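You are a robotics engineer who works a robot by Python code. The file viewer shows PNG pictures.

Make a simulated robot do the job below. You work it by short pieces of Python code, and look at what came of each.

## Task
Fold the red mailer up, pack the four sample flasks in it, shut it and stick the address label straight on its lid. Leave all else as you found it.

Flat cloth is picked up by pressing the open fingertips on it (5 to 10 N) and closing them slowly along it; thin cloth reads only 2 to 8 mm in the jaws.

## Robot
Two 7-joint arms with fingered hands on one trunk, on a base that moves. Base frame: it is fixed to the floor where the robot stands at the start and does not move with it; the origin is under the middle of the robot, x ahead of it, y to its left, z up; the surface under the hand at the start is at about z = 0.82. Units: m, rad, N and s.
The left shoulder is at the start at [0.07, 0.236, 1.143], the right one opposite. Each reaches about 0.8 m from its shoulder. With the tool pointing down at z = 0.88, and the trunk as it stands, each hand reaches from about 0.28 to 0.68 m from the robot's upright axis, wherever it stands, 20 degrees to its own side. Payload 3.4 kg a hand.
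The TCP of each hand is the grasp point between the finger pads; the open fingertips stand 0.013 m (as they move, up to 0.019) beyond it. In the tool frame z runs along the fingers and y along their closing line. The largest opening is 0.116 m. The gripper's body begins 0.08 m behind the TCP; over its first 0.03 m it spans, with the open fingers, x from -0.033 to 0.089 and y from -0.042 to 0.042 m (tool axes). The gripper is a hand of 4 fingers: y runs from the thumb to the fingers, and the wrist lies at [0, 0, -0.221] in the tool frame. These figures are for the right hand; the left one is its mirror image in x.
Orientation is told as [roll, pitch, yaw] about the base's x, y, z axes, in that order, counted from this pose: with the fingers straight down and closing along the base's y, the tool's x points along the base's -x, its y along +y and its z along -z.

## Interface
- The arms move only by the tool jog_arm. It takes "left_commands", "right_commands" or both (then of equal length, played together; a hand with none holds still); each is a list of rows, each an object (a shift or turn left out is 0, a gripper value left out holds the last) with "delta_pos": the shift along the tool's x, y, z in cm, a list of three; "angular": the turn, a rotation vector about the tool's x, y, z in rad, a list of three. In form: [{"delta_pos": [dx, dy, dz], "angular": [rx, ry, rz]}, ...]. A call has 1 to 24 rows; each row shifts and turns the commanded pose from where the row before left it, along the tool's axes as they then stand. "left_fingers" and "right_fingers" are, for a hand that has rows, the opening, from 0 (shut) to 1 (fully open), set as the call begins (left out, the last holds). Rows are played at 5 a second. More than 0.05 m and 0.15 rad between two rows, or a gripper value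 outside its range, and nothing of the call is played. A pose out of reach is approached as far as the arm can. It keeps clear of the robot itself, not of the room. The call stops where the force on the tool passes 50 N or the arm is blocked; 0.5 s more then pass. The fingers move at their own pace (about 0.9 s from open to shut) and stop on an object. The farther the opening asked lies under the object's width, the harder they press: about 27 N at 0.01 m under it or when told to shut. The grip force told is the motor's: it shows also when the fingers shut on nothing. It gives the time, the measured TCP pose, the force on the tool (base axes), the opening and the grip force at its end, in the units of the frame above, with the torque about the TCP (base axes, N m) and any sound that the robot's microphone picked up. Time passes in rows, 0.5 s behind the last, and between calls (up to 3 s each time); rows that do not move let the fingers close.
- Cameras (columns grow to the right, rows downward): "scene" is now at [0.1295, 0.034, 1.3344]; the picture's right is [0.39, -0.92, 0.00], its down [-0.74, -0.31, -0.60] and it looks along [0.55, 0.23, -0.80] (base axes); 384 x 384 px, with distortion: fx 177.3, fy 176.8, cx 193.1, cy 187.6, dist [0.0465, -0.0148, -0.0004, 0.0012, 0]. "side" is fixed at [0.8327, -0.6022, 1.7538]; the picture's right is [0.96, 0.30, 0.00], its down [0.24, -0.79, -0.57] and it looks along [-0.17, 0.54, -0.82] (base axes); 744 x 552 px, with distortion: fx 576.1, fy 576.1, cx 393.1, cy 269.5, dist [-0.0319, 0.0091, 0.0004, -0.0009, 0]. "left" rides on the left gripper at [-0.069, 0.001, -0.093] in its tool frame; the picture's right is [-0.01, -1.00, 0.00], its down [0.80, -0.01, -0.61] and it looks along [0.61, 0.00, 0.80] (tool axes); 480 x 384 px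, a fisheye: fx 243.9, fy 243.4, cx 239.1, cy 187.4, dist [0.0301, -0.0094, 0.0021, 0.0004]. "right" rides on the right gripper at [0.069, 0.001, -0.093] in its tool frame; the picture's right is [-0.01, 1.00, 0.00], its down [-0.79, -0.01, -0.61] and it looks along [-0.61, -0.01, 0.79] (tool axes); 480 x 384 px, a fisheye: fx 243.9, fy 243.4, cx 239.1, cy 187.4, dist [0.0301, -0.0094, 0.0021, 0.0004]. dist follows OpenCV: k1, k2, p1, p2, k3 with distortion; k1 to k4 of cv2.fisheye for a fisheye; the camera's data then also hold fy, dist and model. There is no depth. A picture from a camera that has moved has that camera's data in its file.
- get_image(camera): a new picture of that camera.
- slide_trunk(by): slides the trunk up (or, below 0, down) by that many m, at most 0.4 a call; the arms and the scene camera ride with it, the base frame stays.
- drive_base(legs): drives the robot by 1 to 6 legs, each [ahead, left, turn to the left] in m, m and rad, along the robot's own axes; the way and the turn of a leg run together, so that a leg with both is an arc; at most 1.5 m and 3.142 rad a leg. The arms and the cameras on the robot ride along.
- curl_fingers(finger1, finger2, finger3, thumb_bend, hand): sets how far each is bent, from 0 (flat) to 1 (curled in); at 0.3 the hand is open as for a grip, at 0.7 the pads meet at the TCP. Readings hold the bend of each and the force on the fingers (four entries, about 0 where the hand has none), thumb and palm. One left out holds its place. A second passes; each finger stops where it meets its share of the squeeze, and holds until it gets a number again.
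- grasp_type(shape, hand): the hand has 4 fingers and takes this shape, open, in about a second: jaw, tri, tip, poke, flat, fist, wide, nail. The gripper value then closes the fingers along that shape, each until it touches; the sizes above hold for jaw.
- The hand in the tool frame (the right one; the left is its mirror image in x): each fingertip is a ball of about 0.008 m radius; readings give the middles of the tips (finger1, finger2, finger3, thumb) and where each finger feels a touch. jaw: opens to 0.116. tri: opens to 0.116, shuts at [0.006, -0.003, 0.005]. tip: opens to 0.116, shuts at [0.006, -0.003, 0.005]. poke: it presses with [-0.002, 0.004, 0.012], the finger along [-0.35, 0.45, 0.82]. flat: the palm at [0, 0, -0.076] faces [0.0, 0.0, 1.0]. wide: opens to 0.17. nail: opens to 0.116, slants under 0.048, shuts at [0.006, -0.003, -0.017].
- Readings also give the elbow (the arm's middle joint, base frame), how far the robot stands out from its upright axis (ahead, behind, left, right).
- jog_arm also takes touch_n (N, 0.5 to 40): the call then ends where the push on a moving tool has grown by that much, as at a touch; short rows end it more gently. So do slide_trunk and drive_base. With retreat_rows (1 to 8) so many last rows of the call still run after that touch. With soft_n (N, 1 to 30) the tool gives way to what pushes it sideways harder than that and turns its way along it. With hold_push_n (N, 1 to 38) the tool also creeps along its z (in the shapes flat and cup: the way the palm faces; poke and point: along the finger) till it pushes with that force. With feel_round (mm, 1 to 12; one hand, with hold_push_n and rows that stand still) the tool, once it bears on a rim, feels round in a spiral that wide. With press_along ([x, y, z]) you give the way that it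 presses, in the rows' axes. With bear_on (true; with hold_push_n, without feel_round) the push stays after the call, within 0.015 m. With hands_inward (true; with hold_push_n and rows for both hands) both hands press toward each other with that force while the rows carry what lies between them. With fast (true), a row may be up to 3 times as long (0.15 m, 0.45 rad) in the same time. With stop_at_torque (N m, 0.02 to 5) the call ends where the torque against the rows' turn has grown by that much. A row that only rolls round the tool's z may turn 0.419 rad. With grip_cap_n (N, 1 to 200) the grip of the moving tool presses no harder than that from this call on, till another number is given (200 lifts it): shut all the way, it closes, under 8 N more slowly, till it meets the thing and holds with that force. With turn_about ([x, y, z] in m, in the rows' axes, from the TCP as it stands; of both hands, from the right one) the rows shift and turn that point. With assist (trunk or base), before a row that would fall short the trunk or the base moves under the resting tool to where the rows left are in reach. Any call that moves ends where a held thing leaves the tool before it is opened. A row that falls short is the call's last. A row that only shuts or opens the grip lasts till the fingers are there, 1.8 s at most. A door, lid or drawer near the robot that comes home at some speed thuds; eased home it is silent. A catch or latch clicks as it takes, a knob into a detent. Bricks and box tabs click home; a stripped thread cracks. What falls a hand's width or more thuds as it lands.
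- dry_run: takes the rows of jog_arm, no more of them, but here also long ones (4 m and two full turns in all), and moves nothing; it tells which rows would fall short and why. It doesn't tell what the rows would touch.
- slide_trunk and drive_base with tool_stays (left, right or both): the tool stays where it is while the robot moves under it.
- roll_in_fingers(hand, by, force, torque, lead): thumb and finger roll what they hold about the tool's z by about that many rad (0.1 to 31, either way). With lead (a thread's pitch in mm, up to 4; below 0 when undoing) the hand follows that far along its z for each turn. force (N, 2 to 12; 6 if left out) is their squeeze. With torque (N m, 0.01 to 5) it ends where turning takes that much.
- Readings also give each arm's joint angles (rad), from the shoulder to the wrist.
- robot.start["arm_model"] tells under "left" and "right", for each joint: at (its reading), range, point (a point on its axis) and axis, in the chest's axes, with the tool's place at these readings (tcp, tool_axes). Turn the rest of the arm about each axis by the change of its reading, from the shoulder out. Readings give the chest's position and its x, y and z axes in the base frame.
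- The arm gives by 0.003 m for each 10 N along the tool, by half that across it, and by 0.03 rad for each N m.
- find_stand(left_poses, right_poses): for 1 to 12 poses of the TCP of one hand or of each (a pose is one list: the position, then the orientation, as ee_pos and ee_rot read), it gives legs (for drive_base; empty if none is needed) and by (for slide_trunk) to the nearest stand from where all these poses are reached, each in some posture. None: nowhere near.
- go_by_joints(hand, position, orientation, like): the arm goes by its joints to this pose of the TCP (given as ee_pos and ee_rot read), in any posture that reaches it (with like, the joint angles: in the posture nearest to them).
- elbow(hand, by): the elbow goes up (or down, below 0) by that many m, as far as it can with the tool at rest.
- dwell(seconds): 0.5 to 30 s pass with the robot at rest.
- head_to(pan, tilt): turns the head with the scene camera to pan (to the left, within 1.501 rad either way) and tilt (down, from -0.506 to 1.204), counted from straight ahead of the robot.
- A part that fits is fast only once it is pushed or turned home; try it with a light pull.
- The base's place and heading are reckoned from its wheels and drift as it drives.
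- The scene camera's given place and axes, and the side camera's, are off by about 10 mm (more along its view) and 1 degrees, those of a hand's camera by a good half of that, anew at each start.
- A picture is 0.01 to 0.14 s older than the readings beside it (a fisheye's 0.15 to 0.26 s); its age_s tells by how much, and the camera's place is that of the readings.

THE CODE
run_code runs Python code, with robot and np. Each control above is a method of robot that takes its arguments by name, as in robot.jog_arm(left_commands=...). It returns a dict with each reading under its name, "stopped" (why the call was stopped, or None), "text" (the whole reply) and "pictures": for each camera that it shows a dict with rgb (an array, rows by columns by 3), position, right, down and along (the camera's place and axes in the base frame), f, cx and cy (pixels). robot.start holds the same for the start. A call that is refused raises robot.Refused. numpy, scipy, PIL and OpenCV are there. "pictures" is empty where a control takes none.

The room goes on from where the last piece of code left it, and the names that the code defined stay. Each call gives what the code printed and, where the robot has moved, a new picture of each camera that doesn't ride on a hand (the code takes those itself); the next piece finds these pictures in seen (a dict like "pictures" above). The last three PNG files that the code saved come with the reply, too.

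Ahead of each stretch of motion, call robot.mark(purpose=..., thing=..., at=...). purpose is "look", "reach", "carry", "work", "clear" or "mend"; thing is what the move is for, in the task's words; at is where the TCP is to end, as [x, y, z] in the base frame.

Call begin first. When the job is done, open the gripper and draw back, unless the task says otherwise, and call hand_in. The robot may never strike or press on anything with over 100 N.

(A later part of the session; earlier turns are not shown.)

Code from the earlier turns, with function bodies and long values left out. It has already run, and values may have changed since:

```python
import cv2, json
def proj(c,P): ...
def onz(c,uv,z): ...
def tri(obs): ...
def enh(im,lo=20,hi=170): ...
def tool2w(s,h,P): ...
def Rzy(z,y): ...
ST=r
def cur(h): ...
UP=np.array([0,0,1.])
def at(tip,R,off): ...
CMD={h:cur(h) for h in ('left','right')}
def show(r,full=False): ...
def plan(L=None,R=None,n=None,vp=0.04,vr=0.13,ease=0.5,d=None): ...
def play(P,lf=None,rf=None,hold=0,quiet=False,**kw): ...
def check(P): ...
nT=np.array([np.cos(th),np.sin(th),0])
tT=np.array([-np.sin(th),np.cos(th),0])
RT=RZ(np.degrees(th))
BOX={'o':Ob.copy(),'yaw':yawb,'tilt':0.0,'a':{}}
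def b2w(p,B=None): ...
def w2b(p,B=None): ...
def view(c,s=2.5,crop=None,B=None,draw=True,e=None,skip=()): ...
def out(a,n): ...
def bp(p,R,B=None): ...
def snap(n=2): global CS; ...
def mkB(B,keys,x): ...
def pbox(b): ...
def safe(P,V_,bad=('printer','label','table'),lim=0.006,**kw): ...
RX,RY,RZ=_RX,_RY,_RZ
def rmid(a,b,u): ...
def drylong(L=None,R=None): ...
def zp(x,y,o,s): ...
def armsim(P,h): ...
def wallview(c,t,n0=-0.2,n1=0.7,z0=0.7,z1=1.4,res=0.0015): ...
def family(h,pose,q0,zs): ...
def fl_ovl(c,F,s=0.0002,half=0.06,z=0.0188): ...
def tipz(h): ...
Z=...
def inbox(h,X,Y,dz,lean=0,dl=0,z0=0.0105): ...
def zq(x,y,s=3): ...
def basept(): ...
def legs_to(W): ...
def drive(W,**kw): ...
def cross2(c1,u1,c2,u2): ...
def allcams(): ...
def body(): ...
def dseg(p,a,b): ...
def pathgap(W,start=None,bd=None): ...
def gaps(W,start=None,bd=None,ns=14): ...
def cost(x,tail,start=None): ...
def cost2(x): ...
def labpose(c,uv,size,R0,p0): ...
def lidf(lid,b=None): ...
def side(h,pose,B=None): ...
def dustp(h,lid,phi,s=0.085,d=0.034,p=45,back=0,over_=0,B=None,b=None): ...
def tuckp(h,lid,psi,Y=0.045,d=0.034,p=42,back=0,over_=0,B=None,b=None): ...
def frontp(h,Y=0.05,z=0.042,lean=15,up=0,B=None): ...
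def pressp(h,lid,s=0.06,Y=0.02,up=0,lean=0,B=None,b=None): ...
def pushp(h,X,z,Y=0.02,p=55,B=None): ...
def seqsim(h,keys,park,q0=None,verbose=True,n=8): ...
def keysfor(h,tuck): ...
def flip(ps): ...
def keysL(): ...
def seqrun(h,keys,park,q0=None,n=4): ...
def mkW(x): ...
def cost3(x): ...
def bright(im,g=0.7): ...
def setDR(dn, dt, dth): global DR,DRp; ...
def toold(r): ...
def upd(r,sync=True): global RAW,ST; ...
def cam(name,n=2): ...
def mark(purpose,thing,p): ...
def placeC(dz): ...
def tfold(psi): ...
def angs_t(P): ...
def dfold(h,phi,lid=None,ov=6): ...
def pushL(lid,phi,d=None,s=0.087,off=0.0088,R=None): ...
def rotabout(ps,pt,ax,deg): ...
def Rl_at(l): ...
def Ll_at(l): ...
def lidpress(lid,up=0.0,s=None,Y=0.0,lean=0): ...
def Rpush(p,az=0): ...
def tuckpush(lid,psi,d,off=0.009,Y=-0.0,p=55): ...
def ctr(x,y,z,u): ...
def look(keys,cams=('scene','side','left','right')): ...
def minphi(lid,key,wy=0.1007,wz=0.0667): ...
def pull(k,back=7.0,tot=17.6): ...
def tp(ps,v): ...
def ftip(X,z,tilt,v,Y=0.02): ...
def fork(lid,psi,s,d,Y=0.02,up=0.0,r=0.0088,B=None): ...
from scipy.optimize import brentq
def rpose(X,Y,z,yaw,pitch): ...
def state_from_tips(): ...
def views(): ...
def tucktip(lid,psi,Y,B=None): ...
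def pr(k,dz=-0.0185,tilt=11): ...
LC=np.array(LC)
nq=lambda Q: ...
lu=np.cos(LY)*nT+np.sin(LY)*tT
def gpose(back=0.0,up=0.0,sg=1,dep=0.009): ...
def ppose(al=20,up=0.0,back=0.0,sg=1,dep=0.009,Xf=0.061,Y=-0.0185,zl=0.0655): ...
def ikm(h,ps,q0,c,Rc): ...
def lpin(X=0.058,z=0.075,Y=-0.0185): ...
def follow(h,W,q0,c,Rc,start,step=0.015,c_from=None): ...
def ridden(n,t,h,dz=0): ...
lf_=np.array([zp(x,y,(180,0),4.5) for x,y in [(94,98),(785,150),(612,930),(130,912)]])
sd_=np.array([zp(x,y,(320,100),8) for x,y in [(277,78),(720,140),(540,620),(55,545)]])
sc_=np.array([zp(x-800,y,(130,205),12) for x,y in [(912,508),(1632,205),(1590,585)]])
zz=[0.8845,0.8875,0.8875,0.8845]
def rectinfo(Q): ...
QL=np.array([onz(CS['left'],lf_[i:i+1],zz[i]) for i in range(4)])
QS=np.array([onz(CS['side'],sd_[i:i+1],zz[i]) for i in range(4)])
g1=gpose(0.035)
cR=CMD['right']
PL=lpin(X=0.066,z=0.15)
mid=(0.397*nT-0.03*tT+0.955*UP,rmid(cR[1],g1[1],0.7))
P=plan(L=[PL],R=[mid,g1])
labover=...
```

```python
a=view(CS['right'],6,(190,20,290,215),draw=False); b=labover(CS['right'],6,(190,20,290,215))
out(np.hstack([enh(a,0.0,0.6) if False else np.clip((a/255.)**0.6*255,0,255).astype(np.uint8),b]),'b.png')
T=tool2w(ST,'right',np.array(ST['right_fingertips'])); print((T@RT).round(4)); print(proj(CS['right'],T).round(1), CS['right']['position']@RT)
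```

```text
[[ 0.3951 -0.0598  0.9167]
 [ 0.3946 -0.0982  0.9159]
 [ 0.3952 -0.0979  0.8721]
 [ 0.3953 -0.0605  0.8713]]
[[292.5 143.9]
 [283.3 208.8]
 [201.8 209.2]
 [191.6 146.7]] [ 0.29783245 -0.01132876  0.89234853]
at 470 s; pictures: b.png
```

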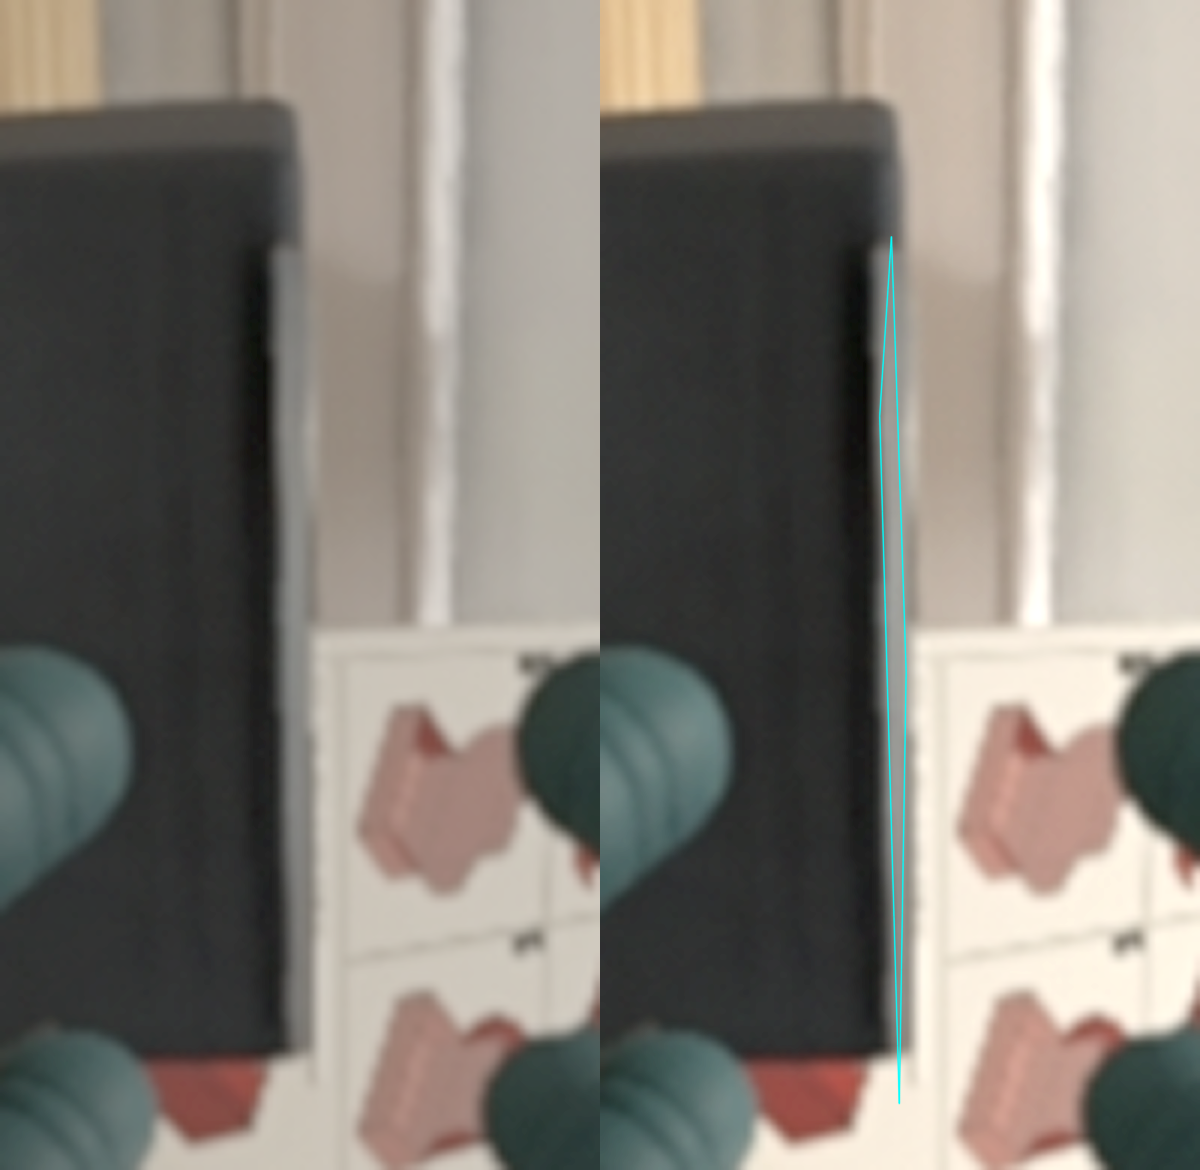

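```python
G=gpose(up=-0.0005,dep=0.0105)
P=plan(R=[G],n=4)
if check(P):
    r=play(P,hold=1,quiet=True); print(r['stopped'],((cur('right')[0]-G[0])@RT*1000).round(1),r['right_wrist_force'])
    T=tool2w(ST,'right',np.array(ST['right_fingertips'])); print((T@RT).round(4))
    if not r['stopped'] and np.linalg.norm(cur('right')[0]-G[0])<0.004:
        r=upd(robot.jog_arm(right_commands=Z,right_fingers=0.0,grip_cap_n=12),False); show(r)
        T=tool2w(ST,'right',np.array(ST['right_fingertips'])); print((T@RT).round(4))
    snap(4); out(labover(CS['right'],2.5),'b.png')
    out(np.hstack([labover(CS['side'],6,(220,190,370,320)),labover(CS['scene'],7.8,(215,200,315,300))]),'a.png')
```

```text
4 rows: every row is in reach
None [1.5 0.6 2.1] [0.02, -1.2, 0.5]
[[ 0.434  -0.0599  0.9185]
 [ 0.4335 -0.0983  0.9177]
 [ 0.434  -0.098   0.8739]
 [ 0.4342 -0.0606  0.8731]]
t: 473.3
left_ee_pos: [0.5816, 0.2591, 0.978]
left_ee_rot: [-0.004, -0.003, 1.589]
left_wrist_force: [-0.4, -0.5, -0.5]
left_mean force: [-0.08, 0.0, 0.13]
left_finger_gap: 0.0081
left_grasp_force: 0.1
left_finger forces: [0.0, 0.0, 0.1, 0.0, 0.0, 0.1]
left_joint angles: [1.731, 0.223, -1.965, 1.194, -1.292, 1.299, 0.799]
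left_elbow: [0.3495, 0.4471, 1.2765]
right_ee_pos: [0.4533, -0.0483, 0.8954]
right_ee_rot: [1.572, -0.002, -1.455]
right_wrist_force: [2.1, 0.5, 0.0]
right_mean force: [0.17, 0.0, -0.2]
right_finger_gap: 0.0
right_grasp_force: 12.3
right_finger forces: [8.7, 10.3, 9.4, 0.1, 7.4, 0.0]
right_touch: [[0.0193, 0.002, 0.0024], [-0.0184, 0.001, 0.004], [-0.0188, 0.0007, 0.0038], [0.0178, 0.0024, 0.0033]]
right_joint angles: [0.66, 1.014, -2.033, 2.012, -1.223, -1.614, 2.227]
right_elbow: [0.2595, -0.2979, 1.1015]
right joints allow a turn about the tool's z of: [0.698, -5.236]
[[ 0.433  -0.062   0.9038]
 [ 0.4339 -0.0989  0.9027]
 [ 0.4327 -0.0997  0.8913]
 [ 0.4327 -0.0616  0.8919]]
at 473 s; pictures: scene, side, b.png, a.png
```

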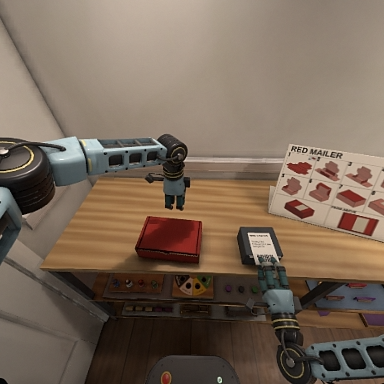

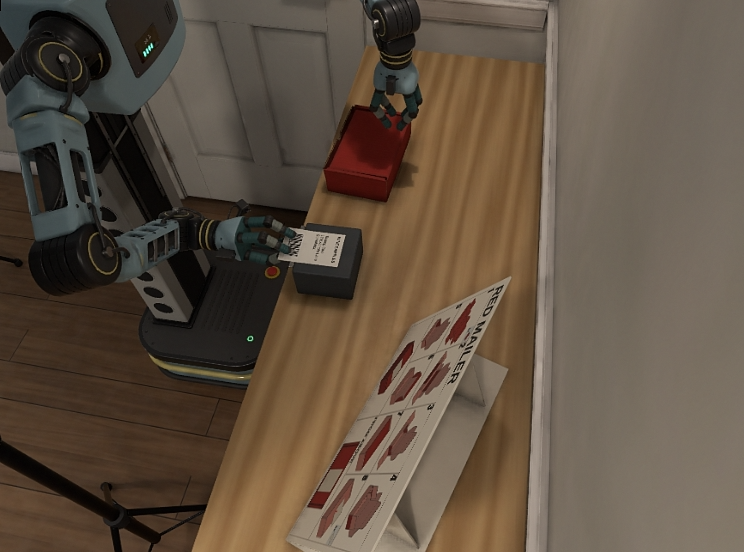

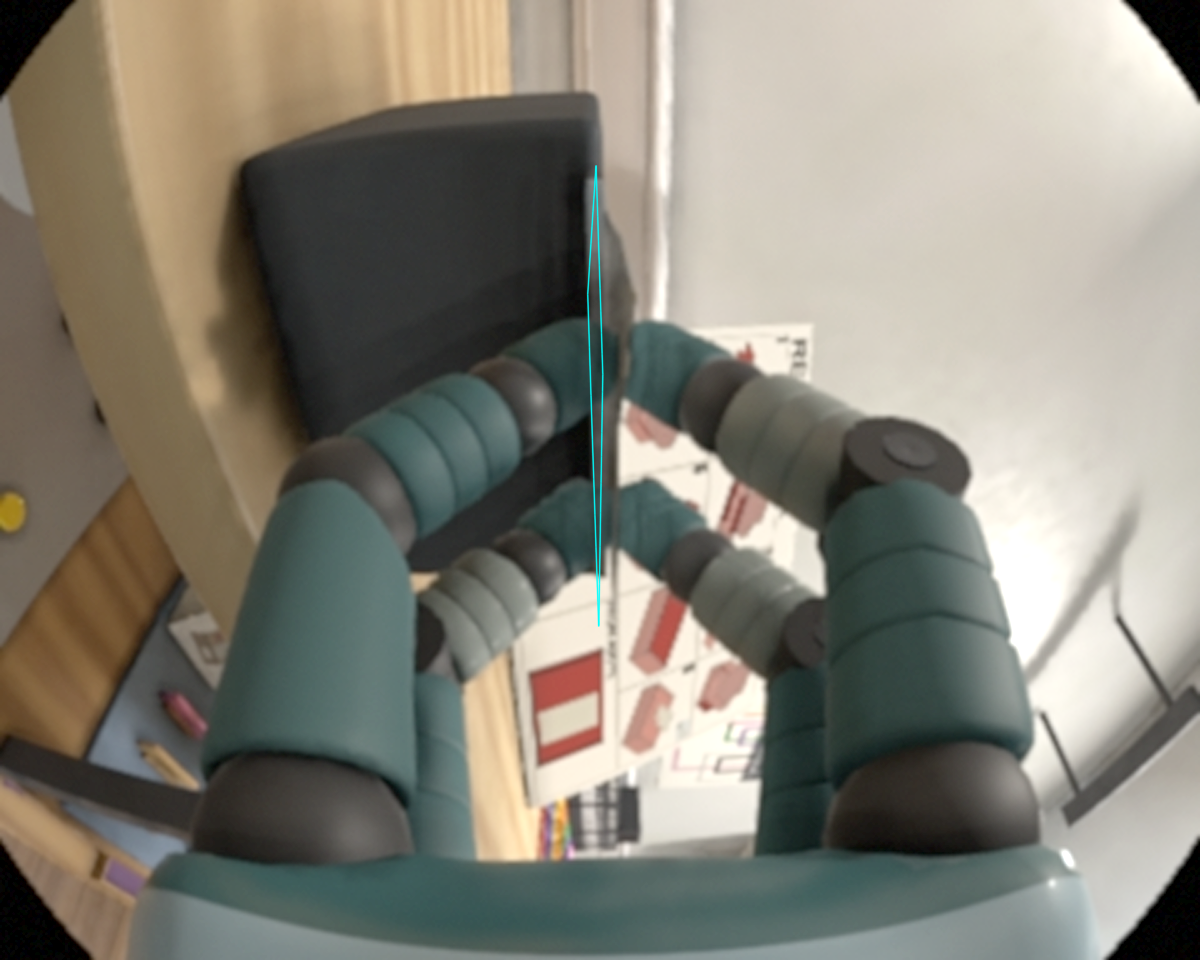

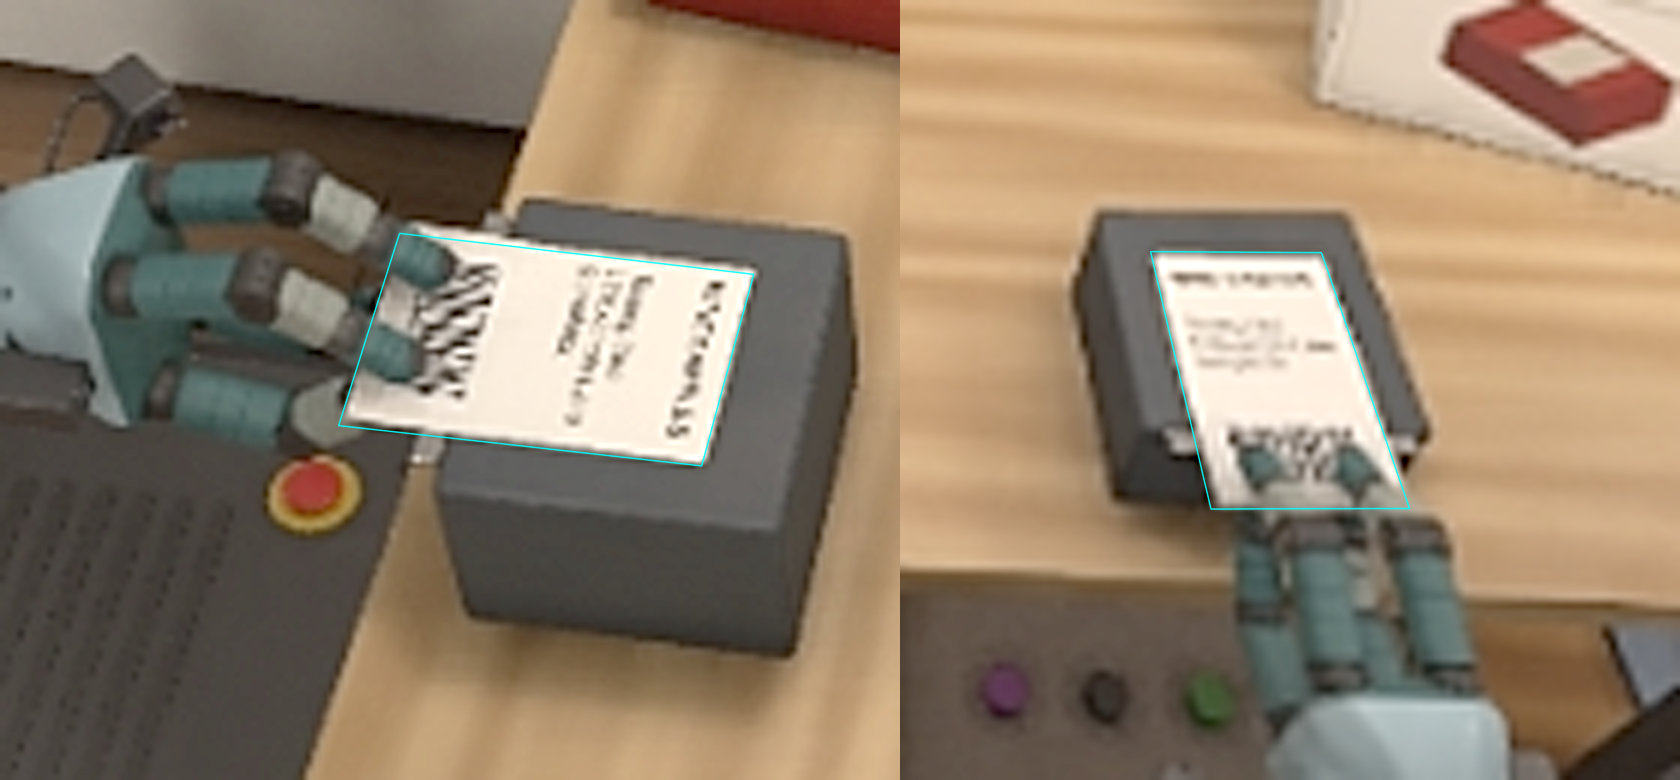

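```python
cG=cur('right'); CMD['right']=cG
W=[(cG[0]+0.03*UP-0.004*lu,cG[1])]
P=plan(R=W,n=5)
if check(P):
    mark('carry','address label',ppose()[0])
    r=play(P,hold=1,touch_n=4); snap(4); out(labover(CS['right'],2.5),'b.png')
    out(np.hstack([labover(CS['side'],6,(220,190,370,320)),labover(CS['scene'],7.8,(215,200,315,300))]),'a.png')
```

```text
5 rows: every row is in reach
t: 475.1
left_ee_pos: [0.5813, 0.259, 0.9782]
left_ee_rot: [-0.004, -0.003, 1.589]
left_wrist_force: [0.3, 0.5, -0.2]
left_finger_gap: 0.0081
left_grasp_force: 0.0
left_finger forces: [0.1, 0.0, 0.1, 0.0, 0.0, 0.0]
left_joint angles: [1.73, 0.223, -1.965, 1.192, -1.292, 1.299, 0.798]
left_elbow: [0.3495, 0.4471, 1.2765]
right_ee_pos: [0.4481, -0.0462, 0.9241]
right_ee_rot: [1.569, -0.001, -1.455]
right_wrist_force: [-0.8, -0.1, -0.2]
right_finger_gap: 0.0
right_grasp_force: 12.2
right_finger forces: [10.0, 10.1, 9.7, 0.0, 9.8, 0.1]
right_touch: [[0.0187, 0.0016, 0.0031], [-0.0187, 0.0009, 0.0042], [-0.0187, 0.0011, 0.0043], [0.0181, 0.0017, 0.0037]]
right_joint angles: [0.677, 1.087, -2.026, 2.14, -1.234, -1.602, 2.162]
right_elbow: [0.2524, -0.3053, 1.1154]
right joints allow a turn about the tool's z of: [0.873, -5.236]
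right off plan mm [-1.3  2.6 -1.3] deg 0.2
at 475 s; pictures: scene, side, b.png, a.png
```

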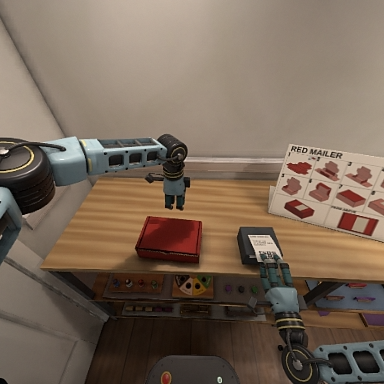

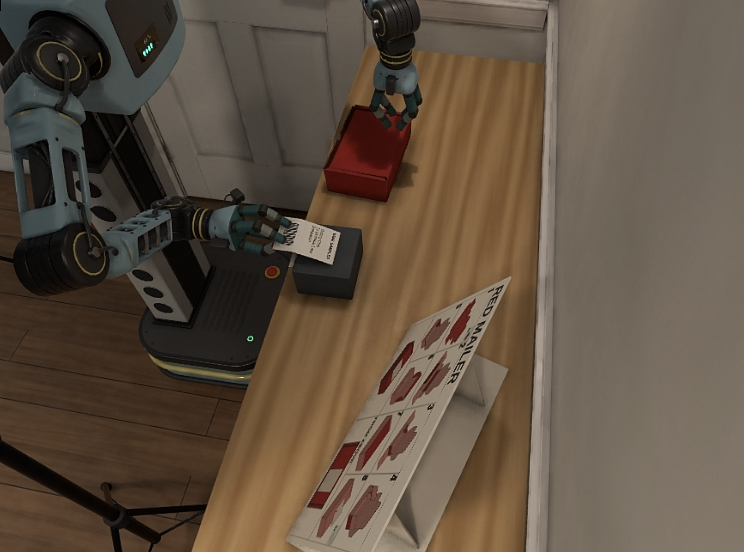

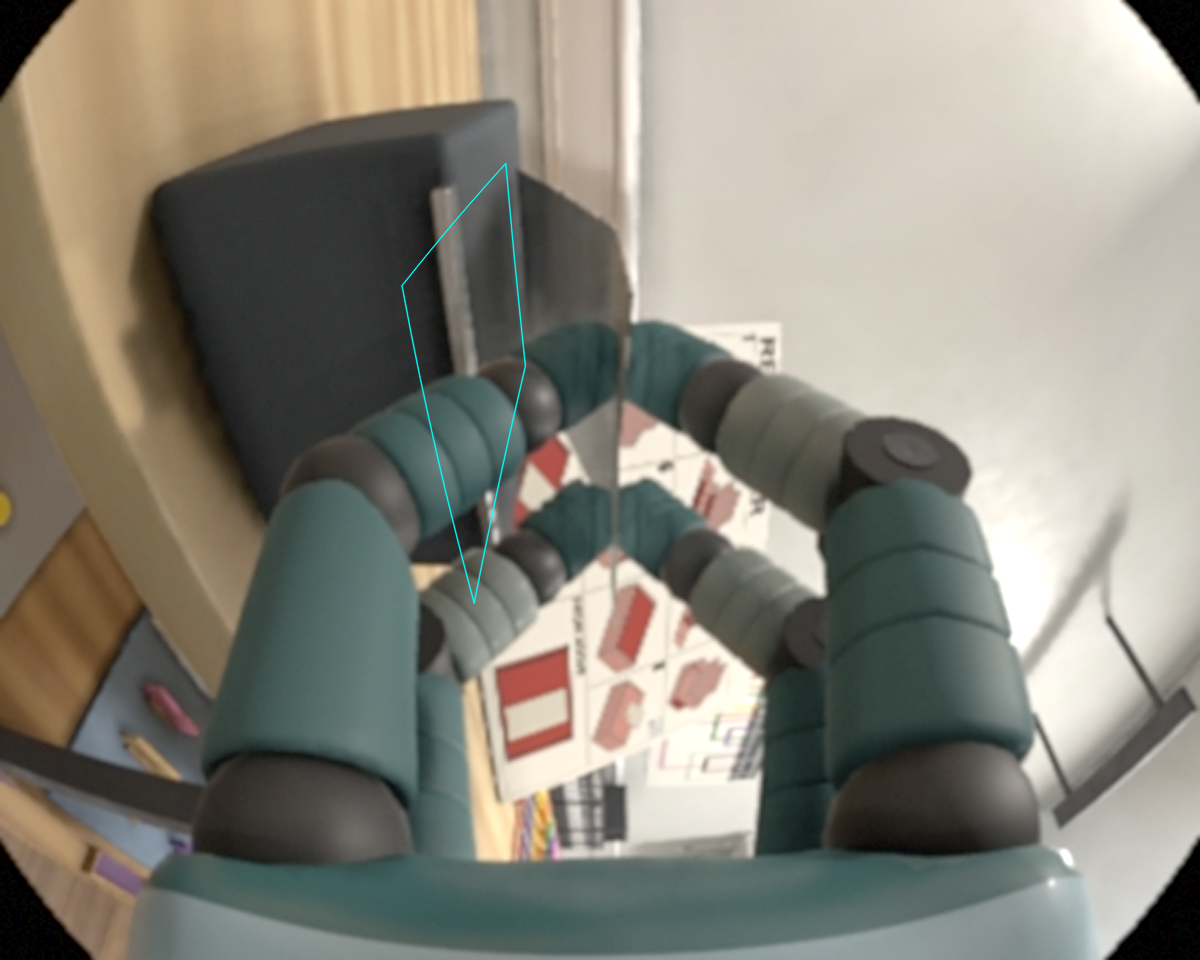

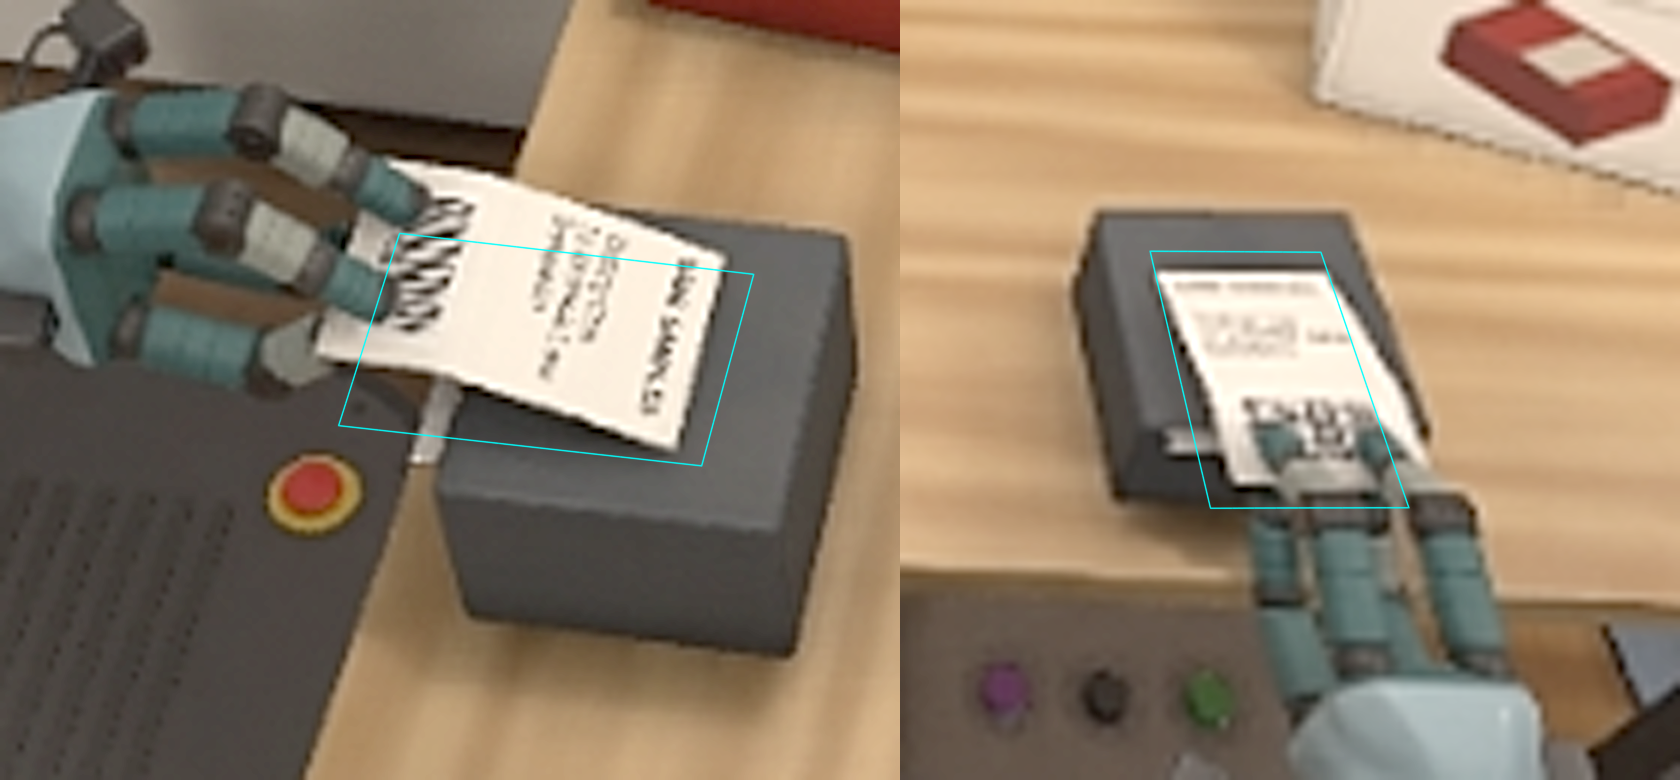

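```python
S=lambda x,y:zp(x,y,(220,190),6); C=lambda x,y:zp(x-900,y,(215,200),7.8); Rr_=lambda x,y:zp(x,y,(0,0),2.5)
pR,RR=cur('right')
for nm,obs in [('far-left',[(CS['side'],S(727,257)),(CS['scene'],C(1157,272)),(CS['right'],Rr_(520,172))]),('far-right',[(CS['side'],S(677,449)),(CS['scene'],C(1329,272))]),('near-left',[(CS['scene'],C(1233,485)),(CS['right'],Rr_(632,295))]),('near-right',[(CS['side'],S(317,357)),(CS['right'],Rr_(615,612))])]:
    p,e=tri(obs); print(nm,(p@RT).round(4),e,'tool',((p-pR)@RR*1000).round(1))
out(np.hstack([bright(view(CS['side'],10,(262,205,352,275),draw=False)),np.clip((view(CS['right'],5,(170,40,290,180),draw=False)/255.)**0.6*255,0,255).astype(np.uint8)]),'a.png')
```

```text
far-left [ 0.5263 -0.0394  0.8983] [2.8, 2.8, 1.8] tool [ 37.  -25.6 102.1]
far-right [ 0.5287 -0.1146  0.8971] [2.3, 2.3] tool [-38.2 -26.8 103.3]
near-left [ 0.4139 -0.0409  0.9271] [0.7, 0.7] tool [ 37.2   3.1 -10.4]
near-right [ 0.422  -0.1185  0.9255] [1.0, 1.0] tool [-40.5   1.3  -3.5]
at 475 s; pictures: a.png
```

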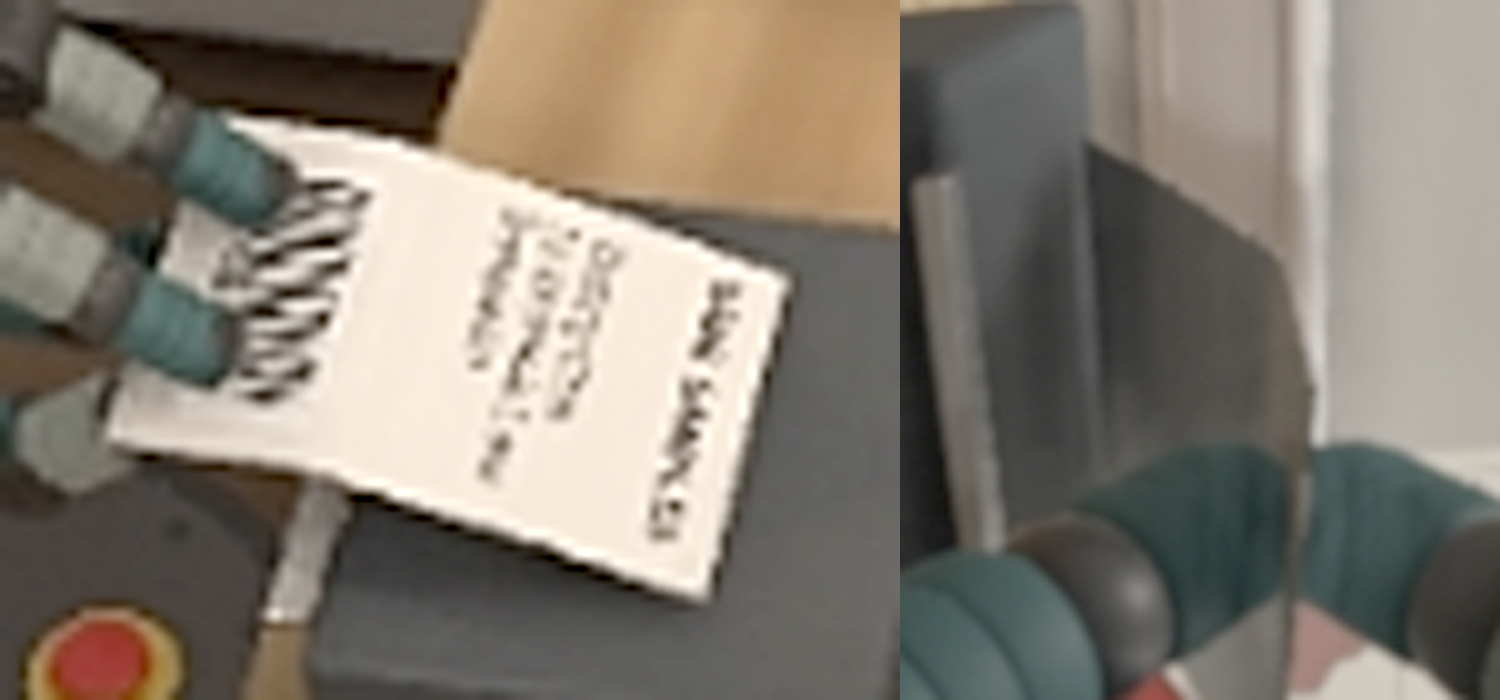

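```python
XF,YL,ZL=0.0605,-0.0185,0.0655
def Rlab(al,dy=-0.7):
    a=np.radians(al); return RZ(dy)@Rzy([np.cos(a),0,-np.sin(a)],[np.sin(a),0,np.cos(a)])
def hang(al,up): return bp(*at([XF,YL,ZL+up],Rlab(al),[-0.0006,-0.026*np.cos(np.radians(al)),0.103]))
def lay(al,h,L=0.1035,Y=YL,X=None,dy=-0.7):
    # cubic from the far edge (lying flat) up to the pinch
    def arclen(D):
        u=np.linspace(0,1,60); m=np.tan(np.radians(al))*D; z=h*(3*u**2-2*u**3)+m*(u**3-u**2); z=np.maximum(z,0); return np.hypot(np.diff(u*D),np.diff(z)).sum()
    D=brentq(lambda D:arclen(D)-L,0.05,0.11)
    return bp(*at([(XF if X is None else X)-D,Y,ZL+h],Rlab(al,dy),[-0.0017,0,0.005]))
for al,h in [(20,0.036),(25,0.032),(30,0.028),(35,0.024),(35,0.028),(40,0.022)]:
    ps=lay(al,h); print(al,h,w2b(ps[0]).round(4)); safe({'right':[ps]},{'left':0.08,'right':0.0},show=0.012); safe({'right':[ps]},{'left':0.08,'right':0.1},show=0.006)
H0=hang(20,0.009); print(w2b(H0[0]))
c7=CMD['right']
W=[(c7[0]+0.028*UP+0.015*tT,c7[1]),(0.46*nT+0.11*tT+0.962*UP,rmid(c7[1],H0[1],0.55)),H0]
P=plan(R=W); check(P); safe(P,{'left':0.08,'right':0.0},show=0.02)
print([ (w2b(p+R@np.array([0,-0.026,0.103]))*1000).round().tolist() for p,R in P['right']])
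drylong(R=W+[lay(25,0.04),lay(33,0.027)])
```

```text
20 0.036 [-0.0404 -0.0167  0.1032]
{'r f:f-cmid': (0.0031, 0), 'r f:f-omid': (0.0006, 0), 'r lid:f-cmid': (0.0092, 0), 'r lid:f-omid': (0.0094, 0), 'r tuck:f-cmid': (0.0092, 0), 'r tuck:f-omid': (0.0094, 0), 'hands': (0.0592, 0, 'f+cmid', 'f+cmid')}
{'r f:f-cmid': (0.0016, 0), 'r f:f-omid': (-0.0012, 0), 'hands': (0.0582, 0, 'f+cmid', 'f+cmid')}
25 0.032 [-0.0415 -0.0167  0.0996]
{'r f:f-cmid': (0.0037, 0), 'r f:f-omid': (0.0014, 0), 'r lid:f-cmid': (0.0091, 0), 'r lid:f-omid': (0.0093, 0), 'r tuck:f-cmid': (0.0091, 0), 'r tuck:f-omid': (0.0093, 0), 'hands': (0.0572, 0, 'f+cmid', 'f+cmid')}
{'r f:f-cmid': (0.0031, 0), 'r f:f-omid': (0.0003, 0), 'hands': (0.056, 0, 'f+cmid', 'f+cmid')}
30 0.028 [-0.0422 -0.0167  0.096 ]
{'r f:f-cmid': (0.0046, 0), 'r f:f-omid': (0.0023, 0), 'r lid:f-cmid': (0.009, 0), 'r lid:f-omid': (0.009, 0), 'r tuck:f-cmid': (0.009, 0), 'r tuck:f-omid': (0.009, 0), 'hands': (0.0552, 0, 'f+cmid', 'f+cmid')}
{'r f:f-cmid': (0.0024, 0), 'r f:f-omid': (-0.0005, 0), 'r lid:f-cmid': (0.0058, 0), 'r lid:f-omid': (0.0059, 0), 'r tuck:f-cmid': (0.0058, 0), 'r tuck:f-omid': (0.0059, 0), 'hands': (0.0536, 0, 'f+cmid', 'f+cmid')}
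35 0.024 [-0.0423 -0.0168  0.0924]
{'r f:f-cmid': (0.0039, 0), 'r f:f-omid': (0.0012, 0), 'r lid:f-cmid': (0.0072, 0), 'r lid:f-ctip': (0.0112, 0), 'r lid:f-omid': (0.0073, 0), 'r lid:f-otip': (0.0112, 0), 'r tuck:f-cmid': (0.0072, 0), 'r tuck:f-omid': (0.0073, 0), 'hands': (0.0532, 0, 'f+cmid', 'f+cmid')}
{'r f:f-cmid': (0.0021, 0), 'r f:f-omid': (-0.0008, 0), 'r lid:f-cmid': (0.0048, 0), 'r lid:f-omid': (0.0049, 0), 'r tuck:f-cmid': (0.0048, 0), 'r tuck:f-omid': (0.0049, 0), 'hands': (0.0512, 0, 'f+cmid', 'f+cmid')}
35 0.028 [-0.0414 -0.0168  0.0964]
{'r f:f-cmid': (0.0073, 0), 'r f:f-omid': (0.0052, 0), 'r lid:f-cmid': (0.011, 0), 'r lid:f-omid': (0.0111, 0), 'r tuck:f-cmid': (0.011, 0), 'r tuck:f-omid': (0.0111, 0), 'hands': (0.0503, 0, 'f+cmid', 'f+cmid')}
{'r f:f-cmid': (0.005, 0), 'r f:f-omid': (0.0027, 0), 'hands': (0.0484, 0, 'f+cmid', 'f+cmid')}
40 0.022 [-0.0416 -0.0168  0.0907]
{'r f:f-cmid': (0.0047, 0), 'r f:f-omid': (0.0023, 0), 'r lid:f-cmid': (0.0074, 0), 'r lid:f-ctip': (0.0096, 0), 'r lid:f-omid': (0.0075, 0), 'r lid:f-otip': (0.0096, 0), 'r tuck:f-cmid': (0.0074, 0), 'r tuck:f-omid': (0.0075, 0), 'hands': (0.0499, 0, 'f+cmid', 'f+cmid')}
{'r f:f-cmid': (0.0032, 0), 'r f:f-omid': (0.0006, 0), 'r lid:f-cmid': (0.0046, 0), 'r lid:f-ctip': (0.0052, 0), 'r lid:f-omid': (0.0047, 0), 'r lid:f-otip': (0.0053, 0), 'r tuck:f-cmid': (0.005, 0), 'r tuck:f-omid': (0.005, 0), 'hands': (0.0476, 0, 'f+cmid', 'f+cmid')}
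[-0.02791817 -0.01681967  0.13268665]
10 rows: every row is in reach
{'r label:f-cmid': (0.0149, 0), 'r label:f-omid': (0.0145, 0), 'hands': (0.0367, 9, 'f+cmid', 'f+cmid')}
[[29.0, -305.0, 100.0], [29.0, -288.0, 106.0], [30.0, -259.0, 105.0], [33.0, -220.0, 103.0], [37.0, -175.0, 100.0], [41.0, -133.0, 96.0], [45.0, -97.0, 90.0], [51.0, -64.0, 84.0], [56.0, -37.0, 78.0], [60.0, -18.0, 73.0]]
every row is in reach
at 475 s; pictures: scene, side
```

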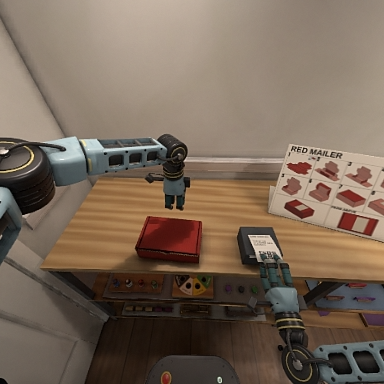

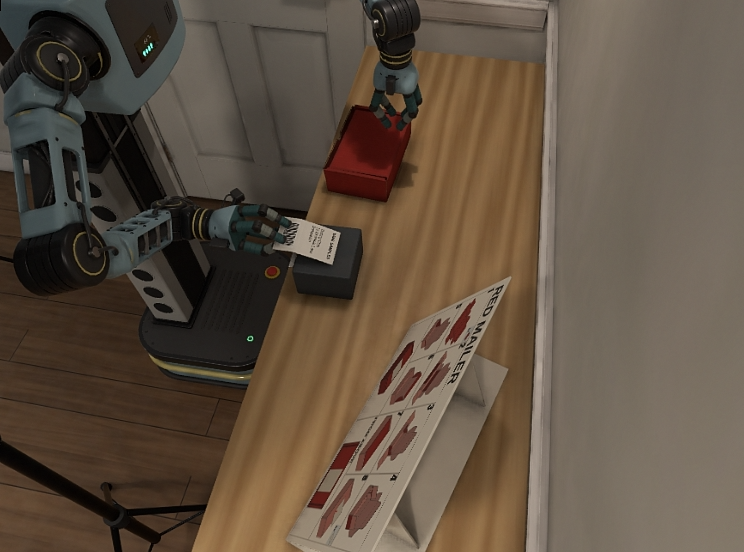

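```python
P=plan(R=W[:2],n=8,ease=0.4)
if check(P):
    r=play(P,hold=2); snap(4)
    def labpred(dr=0.026):
        p,R=cur('right'); return p+np.array([[0.037,0.002,-0.007],[0.037,-dr,0.1025],[-0.038,-dr,0.103],[-0.039,0.002,-0.006]])@R.T
    out(np.hstack([labover(CS['right'],2,Q=labpred())[:, 100:860],labover(CS['left'],2,Q=labpred())[:,100:860]]),'b.png')
    out(np.hstack([labover(CS['side'],6,(260,120,410,250),labpred()),labover(CS['scene'],7.8,(165,185,265,285),labpred())]),'a.png')
```

```text
8 rows: every row is in reach
t: 477.4
left_ee_pos: [0.5812, 0.2595, 0.9783]
left_ee_rot: [-0.004, -0.003, 1.589]
left_wrist_force: [0.2, -0.6, -0.3]
left_mean force: [0.18, 0.13, -0.26]
left_finger_gap: 0.0081
left_grasp_force: 0.0
left_finger forces: [0.0, 0.1, 0.0, 0.0, 0.1, 0.0]
left_joint angles: [1.731, 0.223, -1.965, 1.196, -1.292, 1.299, 0.799]
left_elbow: [0.3491, 0.4469, 1.2778]
right_ee_pos: [0.463, 0.1467, 0.9599]
right_ee_rot: [1.377, 0.005, -1.515]
right_wrist_force: [-0.5, -0.3, -0.4]
right_mean force: [0.44, 0.67, -0.53]
right_finger_gap: 0.0
right_grasp_force: 12.0
right_finger forces: [9.8, 10.3, 9.3, 0.0, 9.3, 0.0]
right_touch: [[0.0197, 0.0018, 0.0031], [-0.0188, 0.0007, 0.005], [-0.0194, 0.001, 0.0035], [0.0187, 0.0028, 0.0045]]
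right_joint angles: [0.698, 0.438, -1.754, 2.08, -0.756, -1.794, 1.665]
right_elbow: [0.3136, -0.1551, 1.0382]
right joints allow a turn about the tool's z of: [1.571, -5.061]
right off plan mm [-1.1  2.4 -2.1] deg 0.2
at 477 s; pictures: scene, side, b.png, a.png
```

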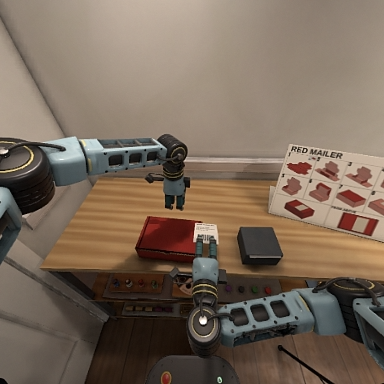

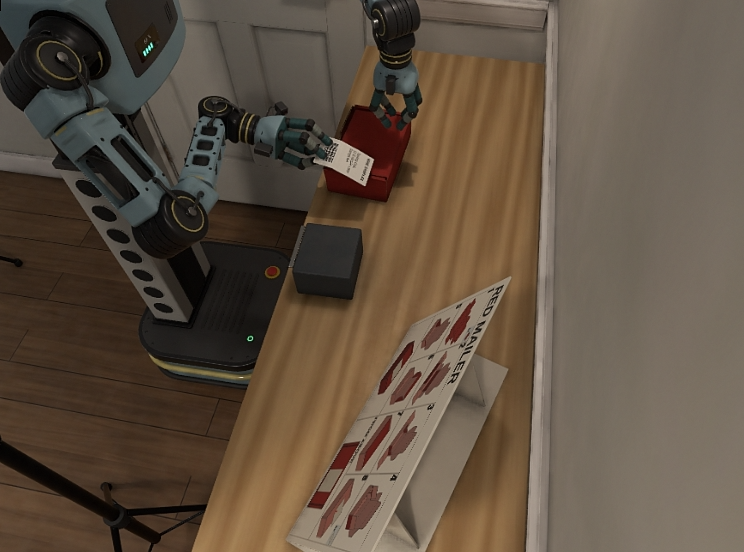

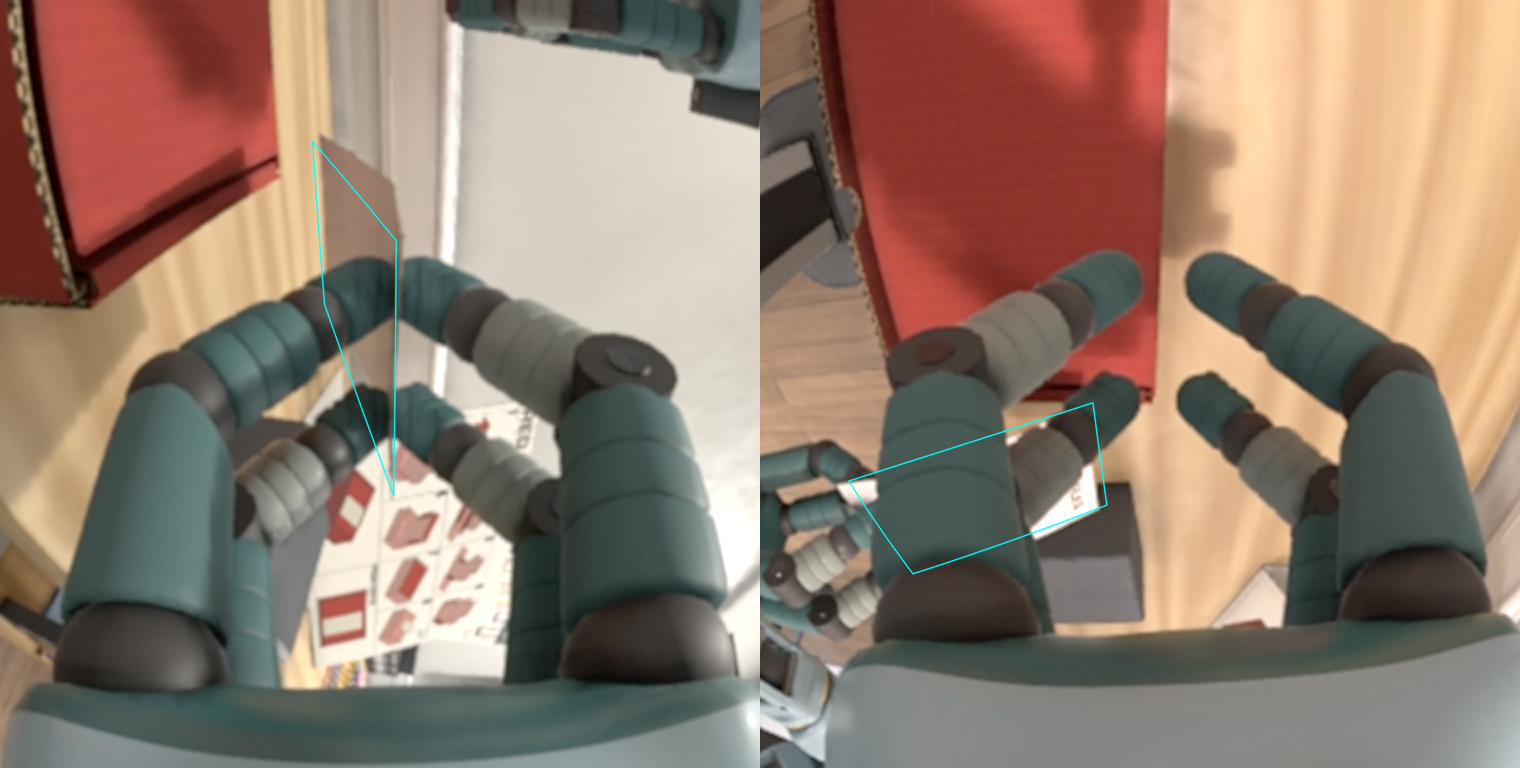

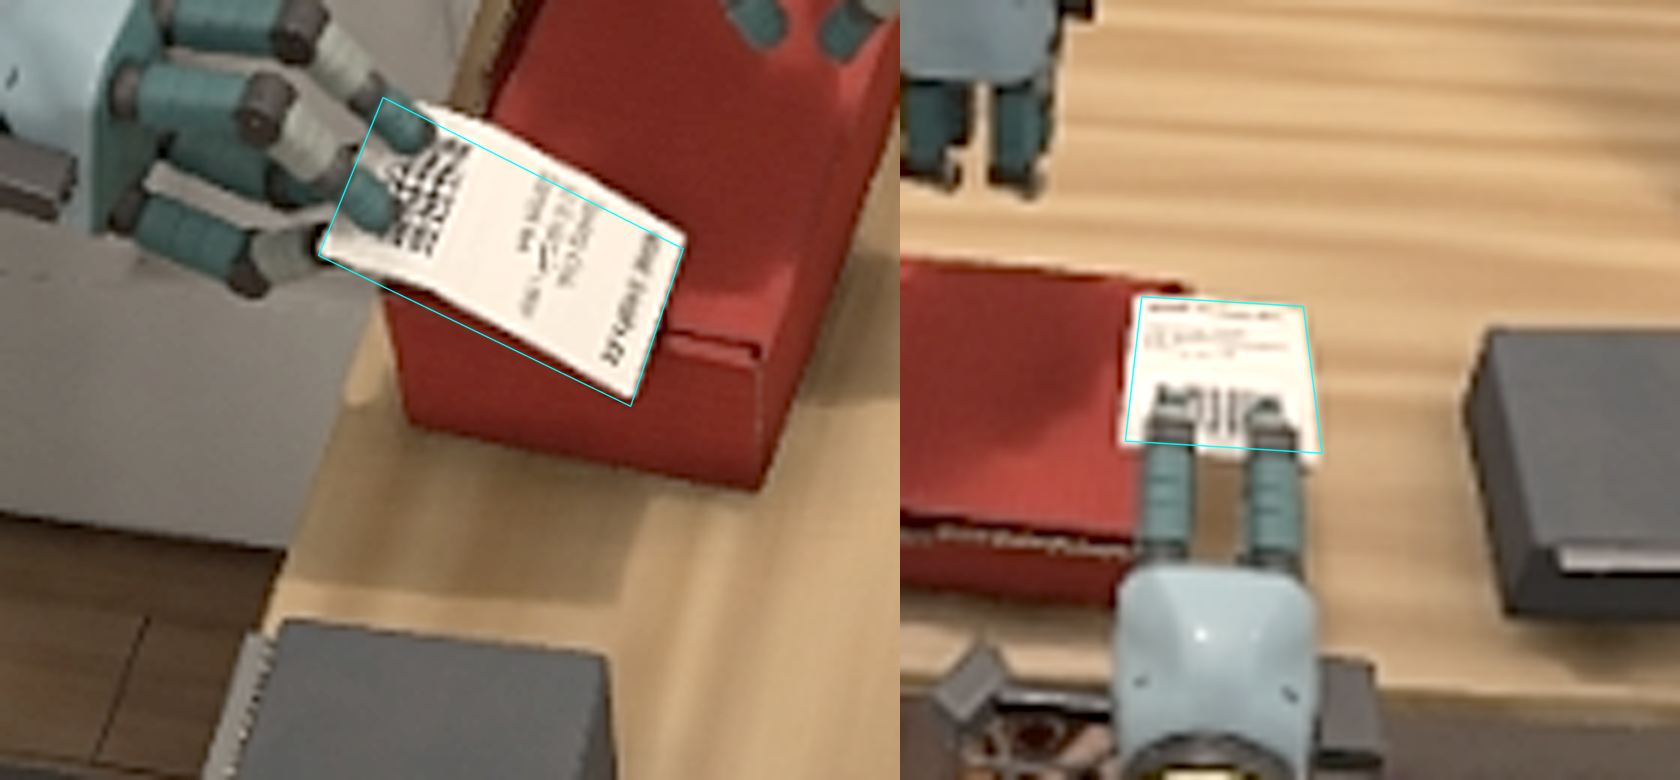

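```python
P=plan(R=[H0],n=5,ease=0.5)
if check(P):
    r=play(P,hold=2); snap(4)
    def target():
        return b2w(np.array([[XF-0.115,YL+0.038,ZL-0.003],[XF,YL+0.038,ZL],[XF,YL-0.038,ZL],[XF-0.115,YL-0.038,ZL-0.003]]))
    out(np.hstack([labover(CS['right'],3,(100,0,350,256),target()),labover(CS['left'],3,(20,0,300,256),target())]),'b.png')
    out(np.hstack([labover(CS['side'],7.8,(305,100,420,200),target()),labover(CS['scene'],10.4,(130,195,210,270),target())]),'a.png')
```

```text
5 rows: every row is in reach
t: 479.8
left_ee_pos: [0.5825, 0.2612, 0.9788]
left_ee_rot: [-0.004, -0.002, 1.589]
left_wrist_force: [0.2, -0.1, 0.1]
left_mean force: [-0.06, 0.05, 0.01]
left_finger_gap: 0.0081
left_grasp_force: 0.1
left_finger forces: [0.0, 0.0, 0.1, 0.1, 0.0, 0.0]
left_joint angles: [1.731, 0.223, -1.965, 1.196, -1.292, 1.299, 0.801]
left_elbow: [0.3491, 0.4469, 1.2778]
right_ee_pos: [0.487, 0.2601, 0.954]
right_ee_rot: [1.222, 0.004, -1.563]
right_wrist_force: [-0.9, 0.9, 1.1]
right_mean force: [0.06, -0.12, 0.11]
right_finger_gap: 0.0
right_grasp_force: 12.5
right_finger forces: [10.1, 10.3, 9.3, 0.0, 9.4, 0.0]
right_touch: [[0.0184, 0.0011, 0.0032], [-0.0189, 0.0008, 0.0042], [-0.0187, 0.0017, 0.0038], [0.0179, 0.0022, 0.0042]]
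right_joint angles: [0.7, 0.021, -1.574, 1.682, -0.529, -1.759, 1.571]
right_elbow: [0.3137, -0.049, 1.0323]
right joints allow a turn about the tool's z of: [1.745, -5.411]
right off plan mm [-1.7  0.9 -0.5] deg 0.3
at 480 s; pictures: scene, side, b.png, a.png
```

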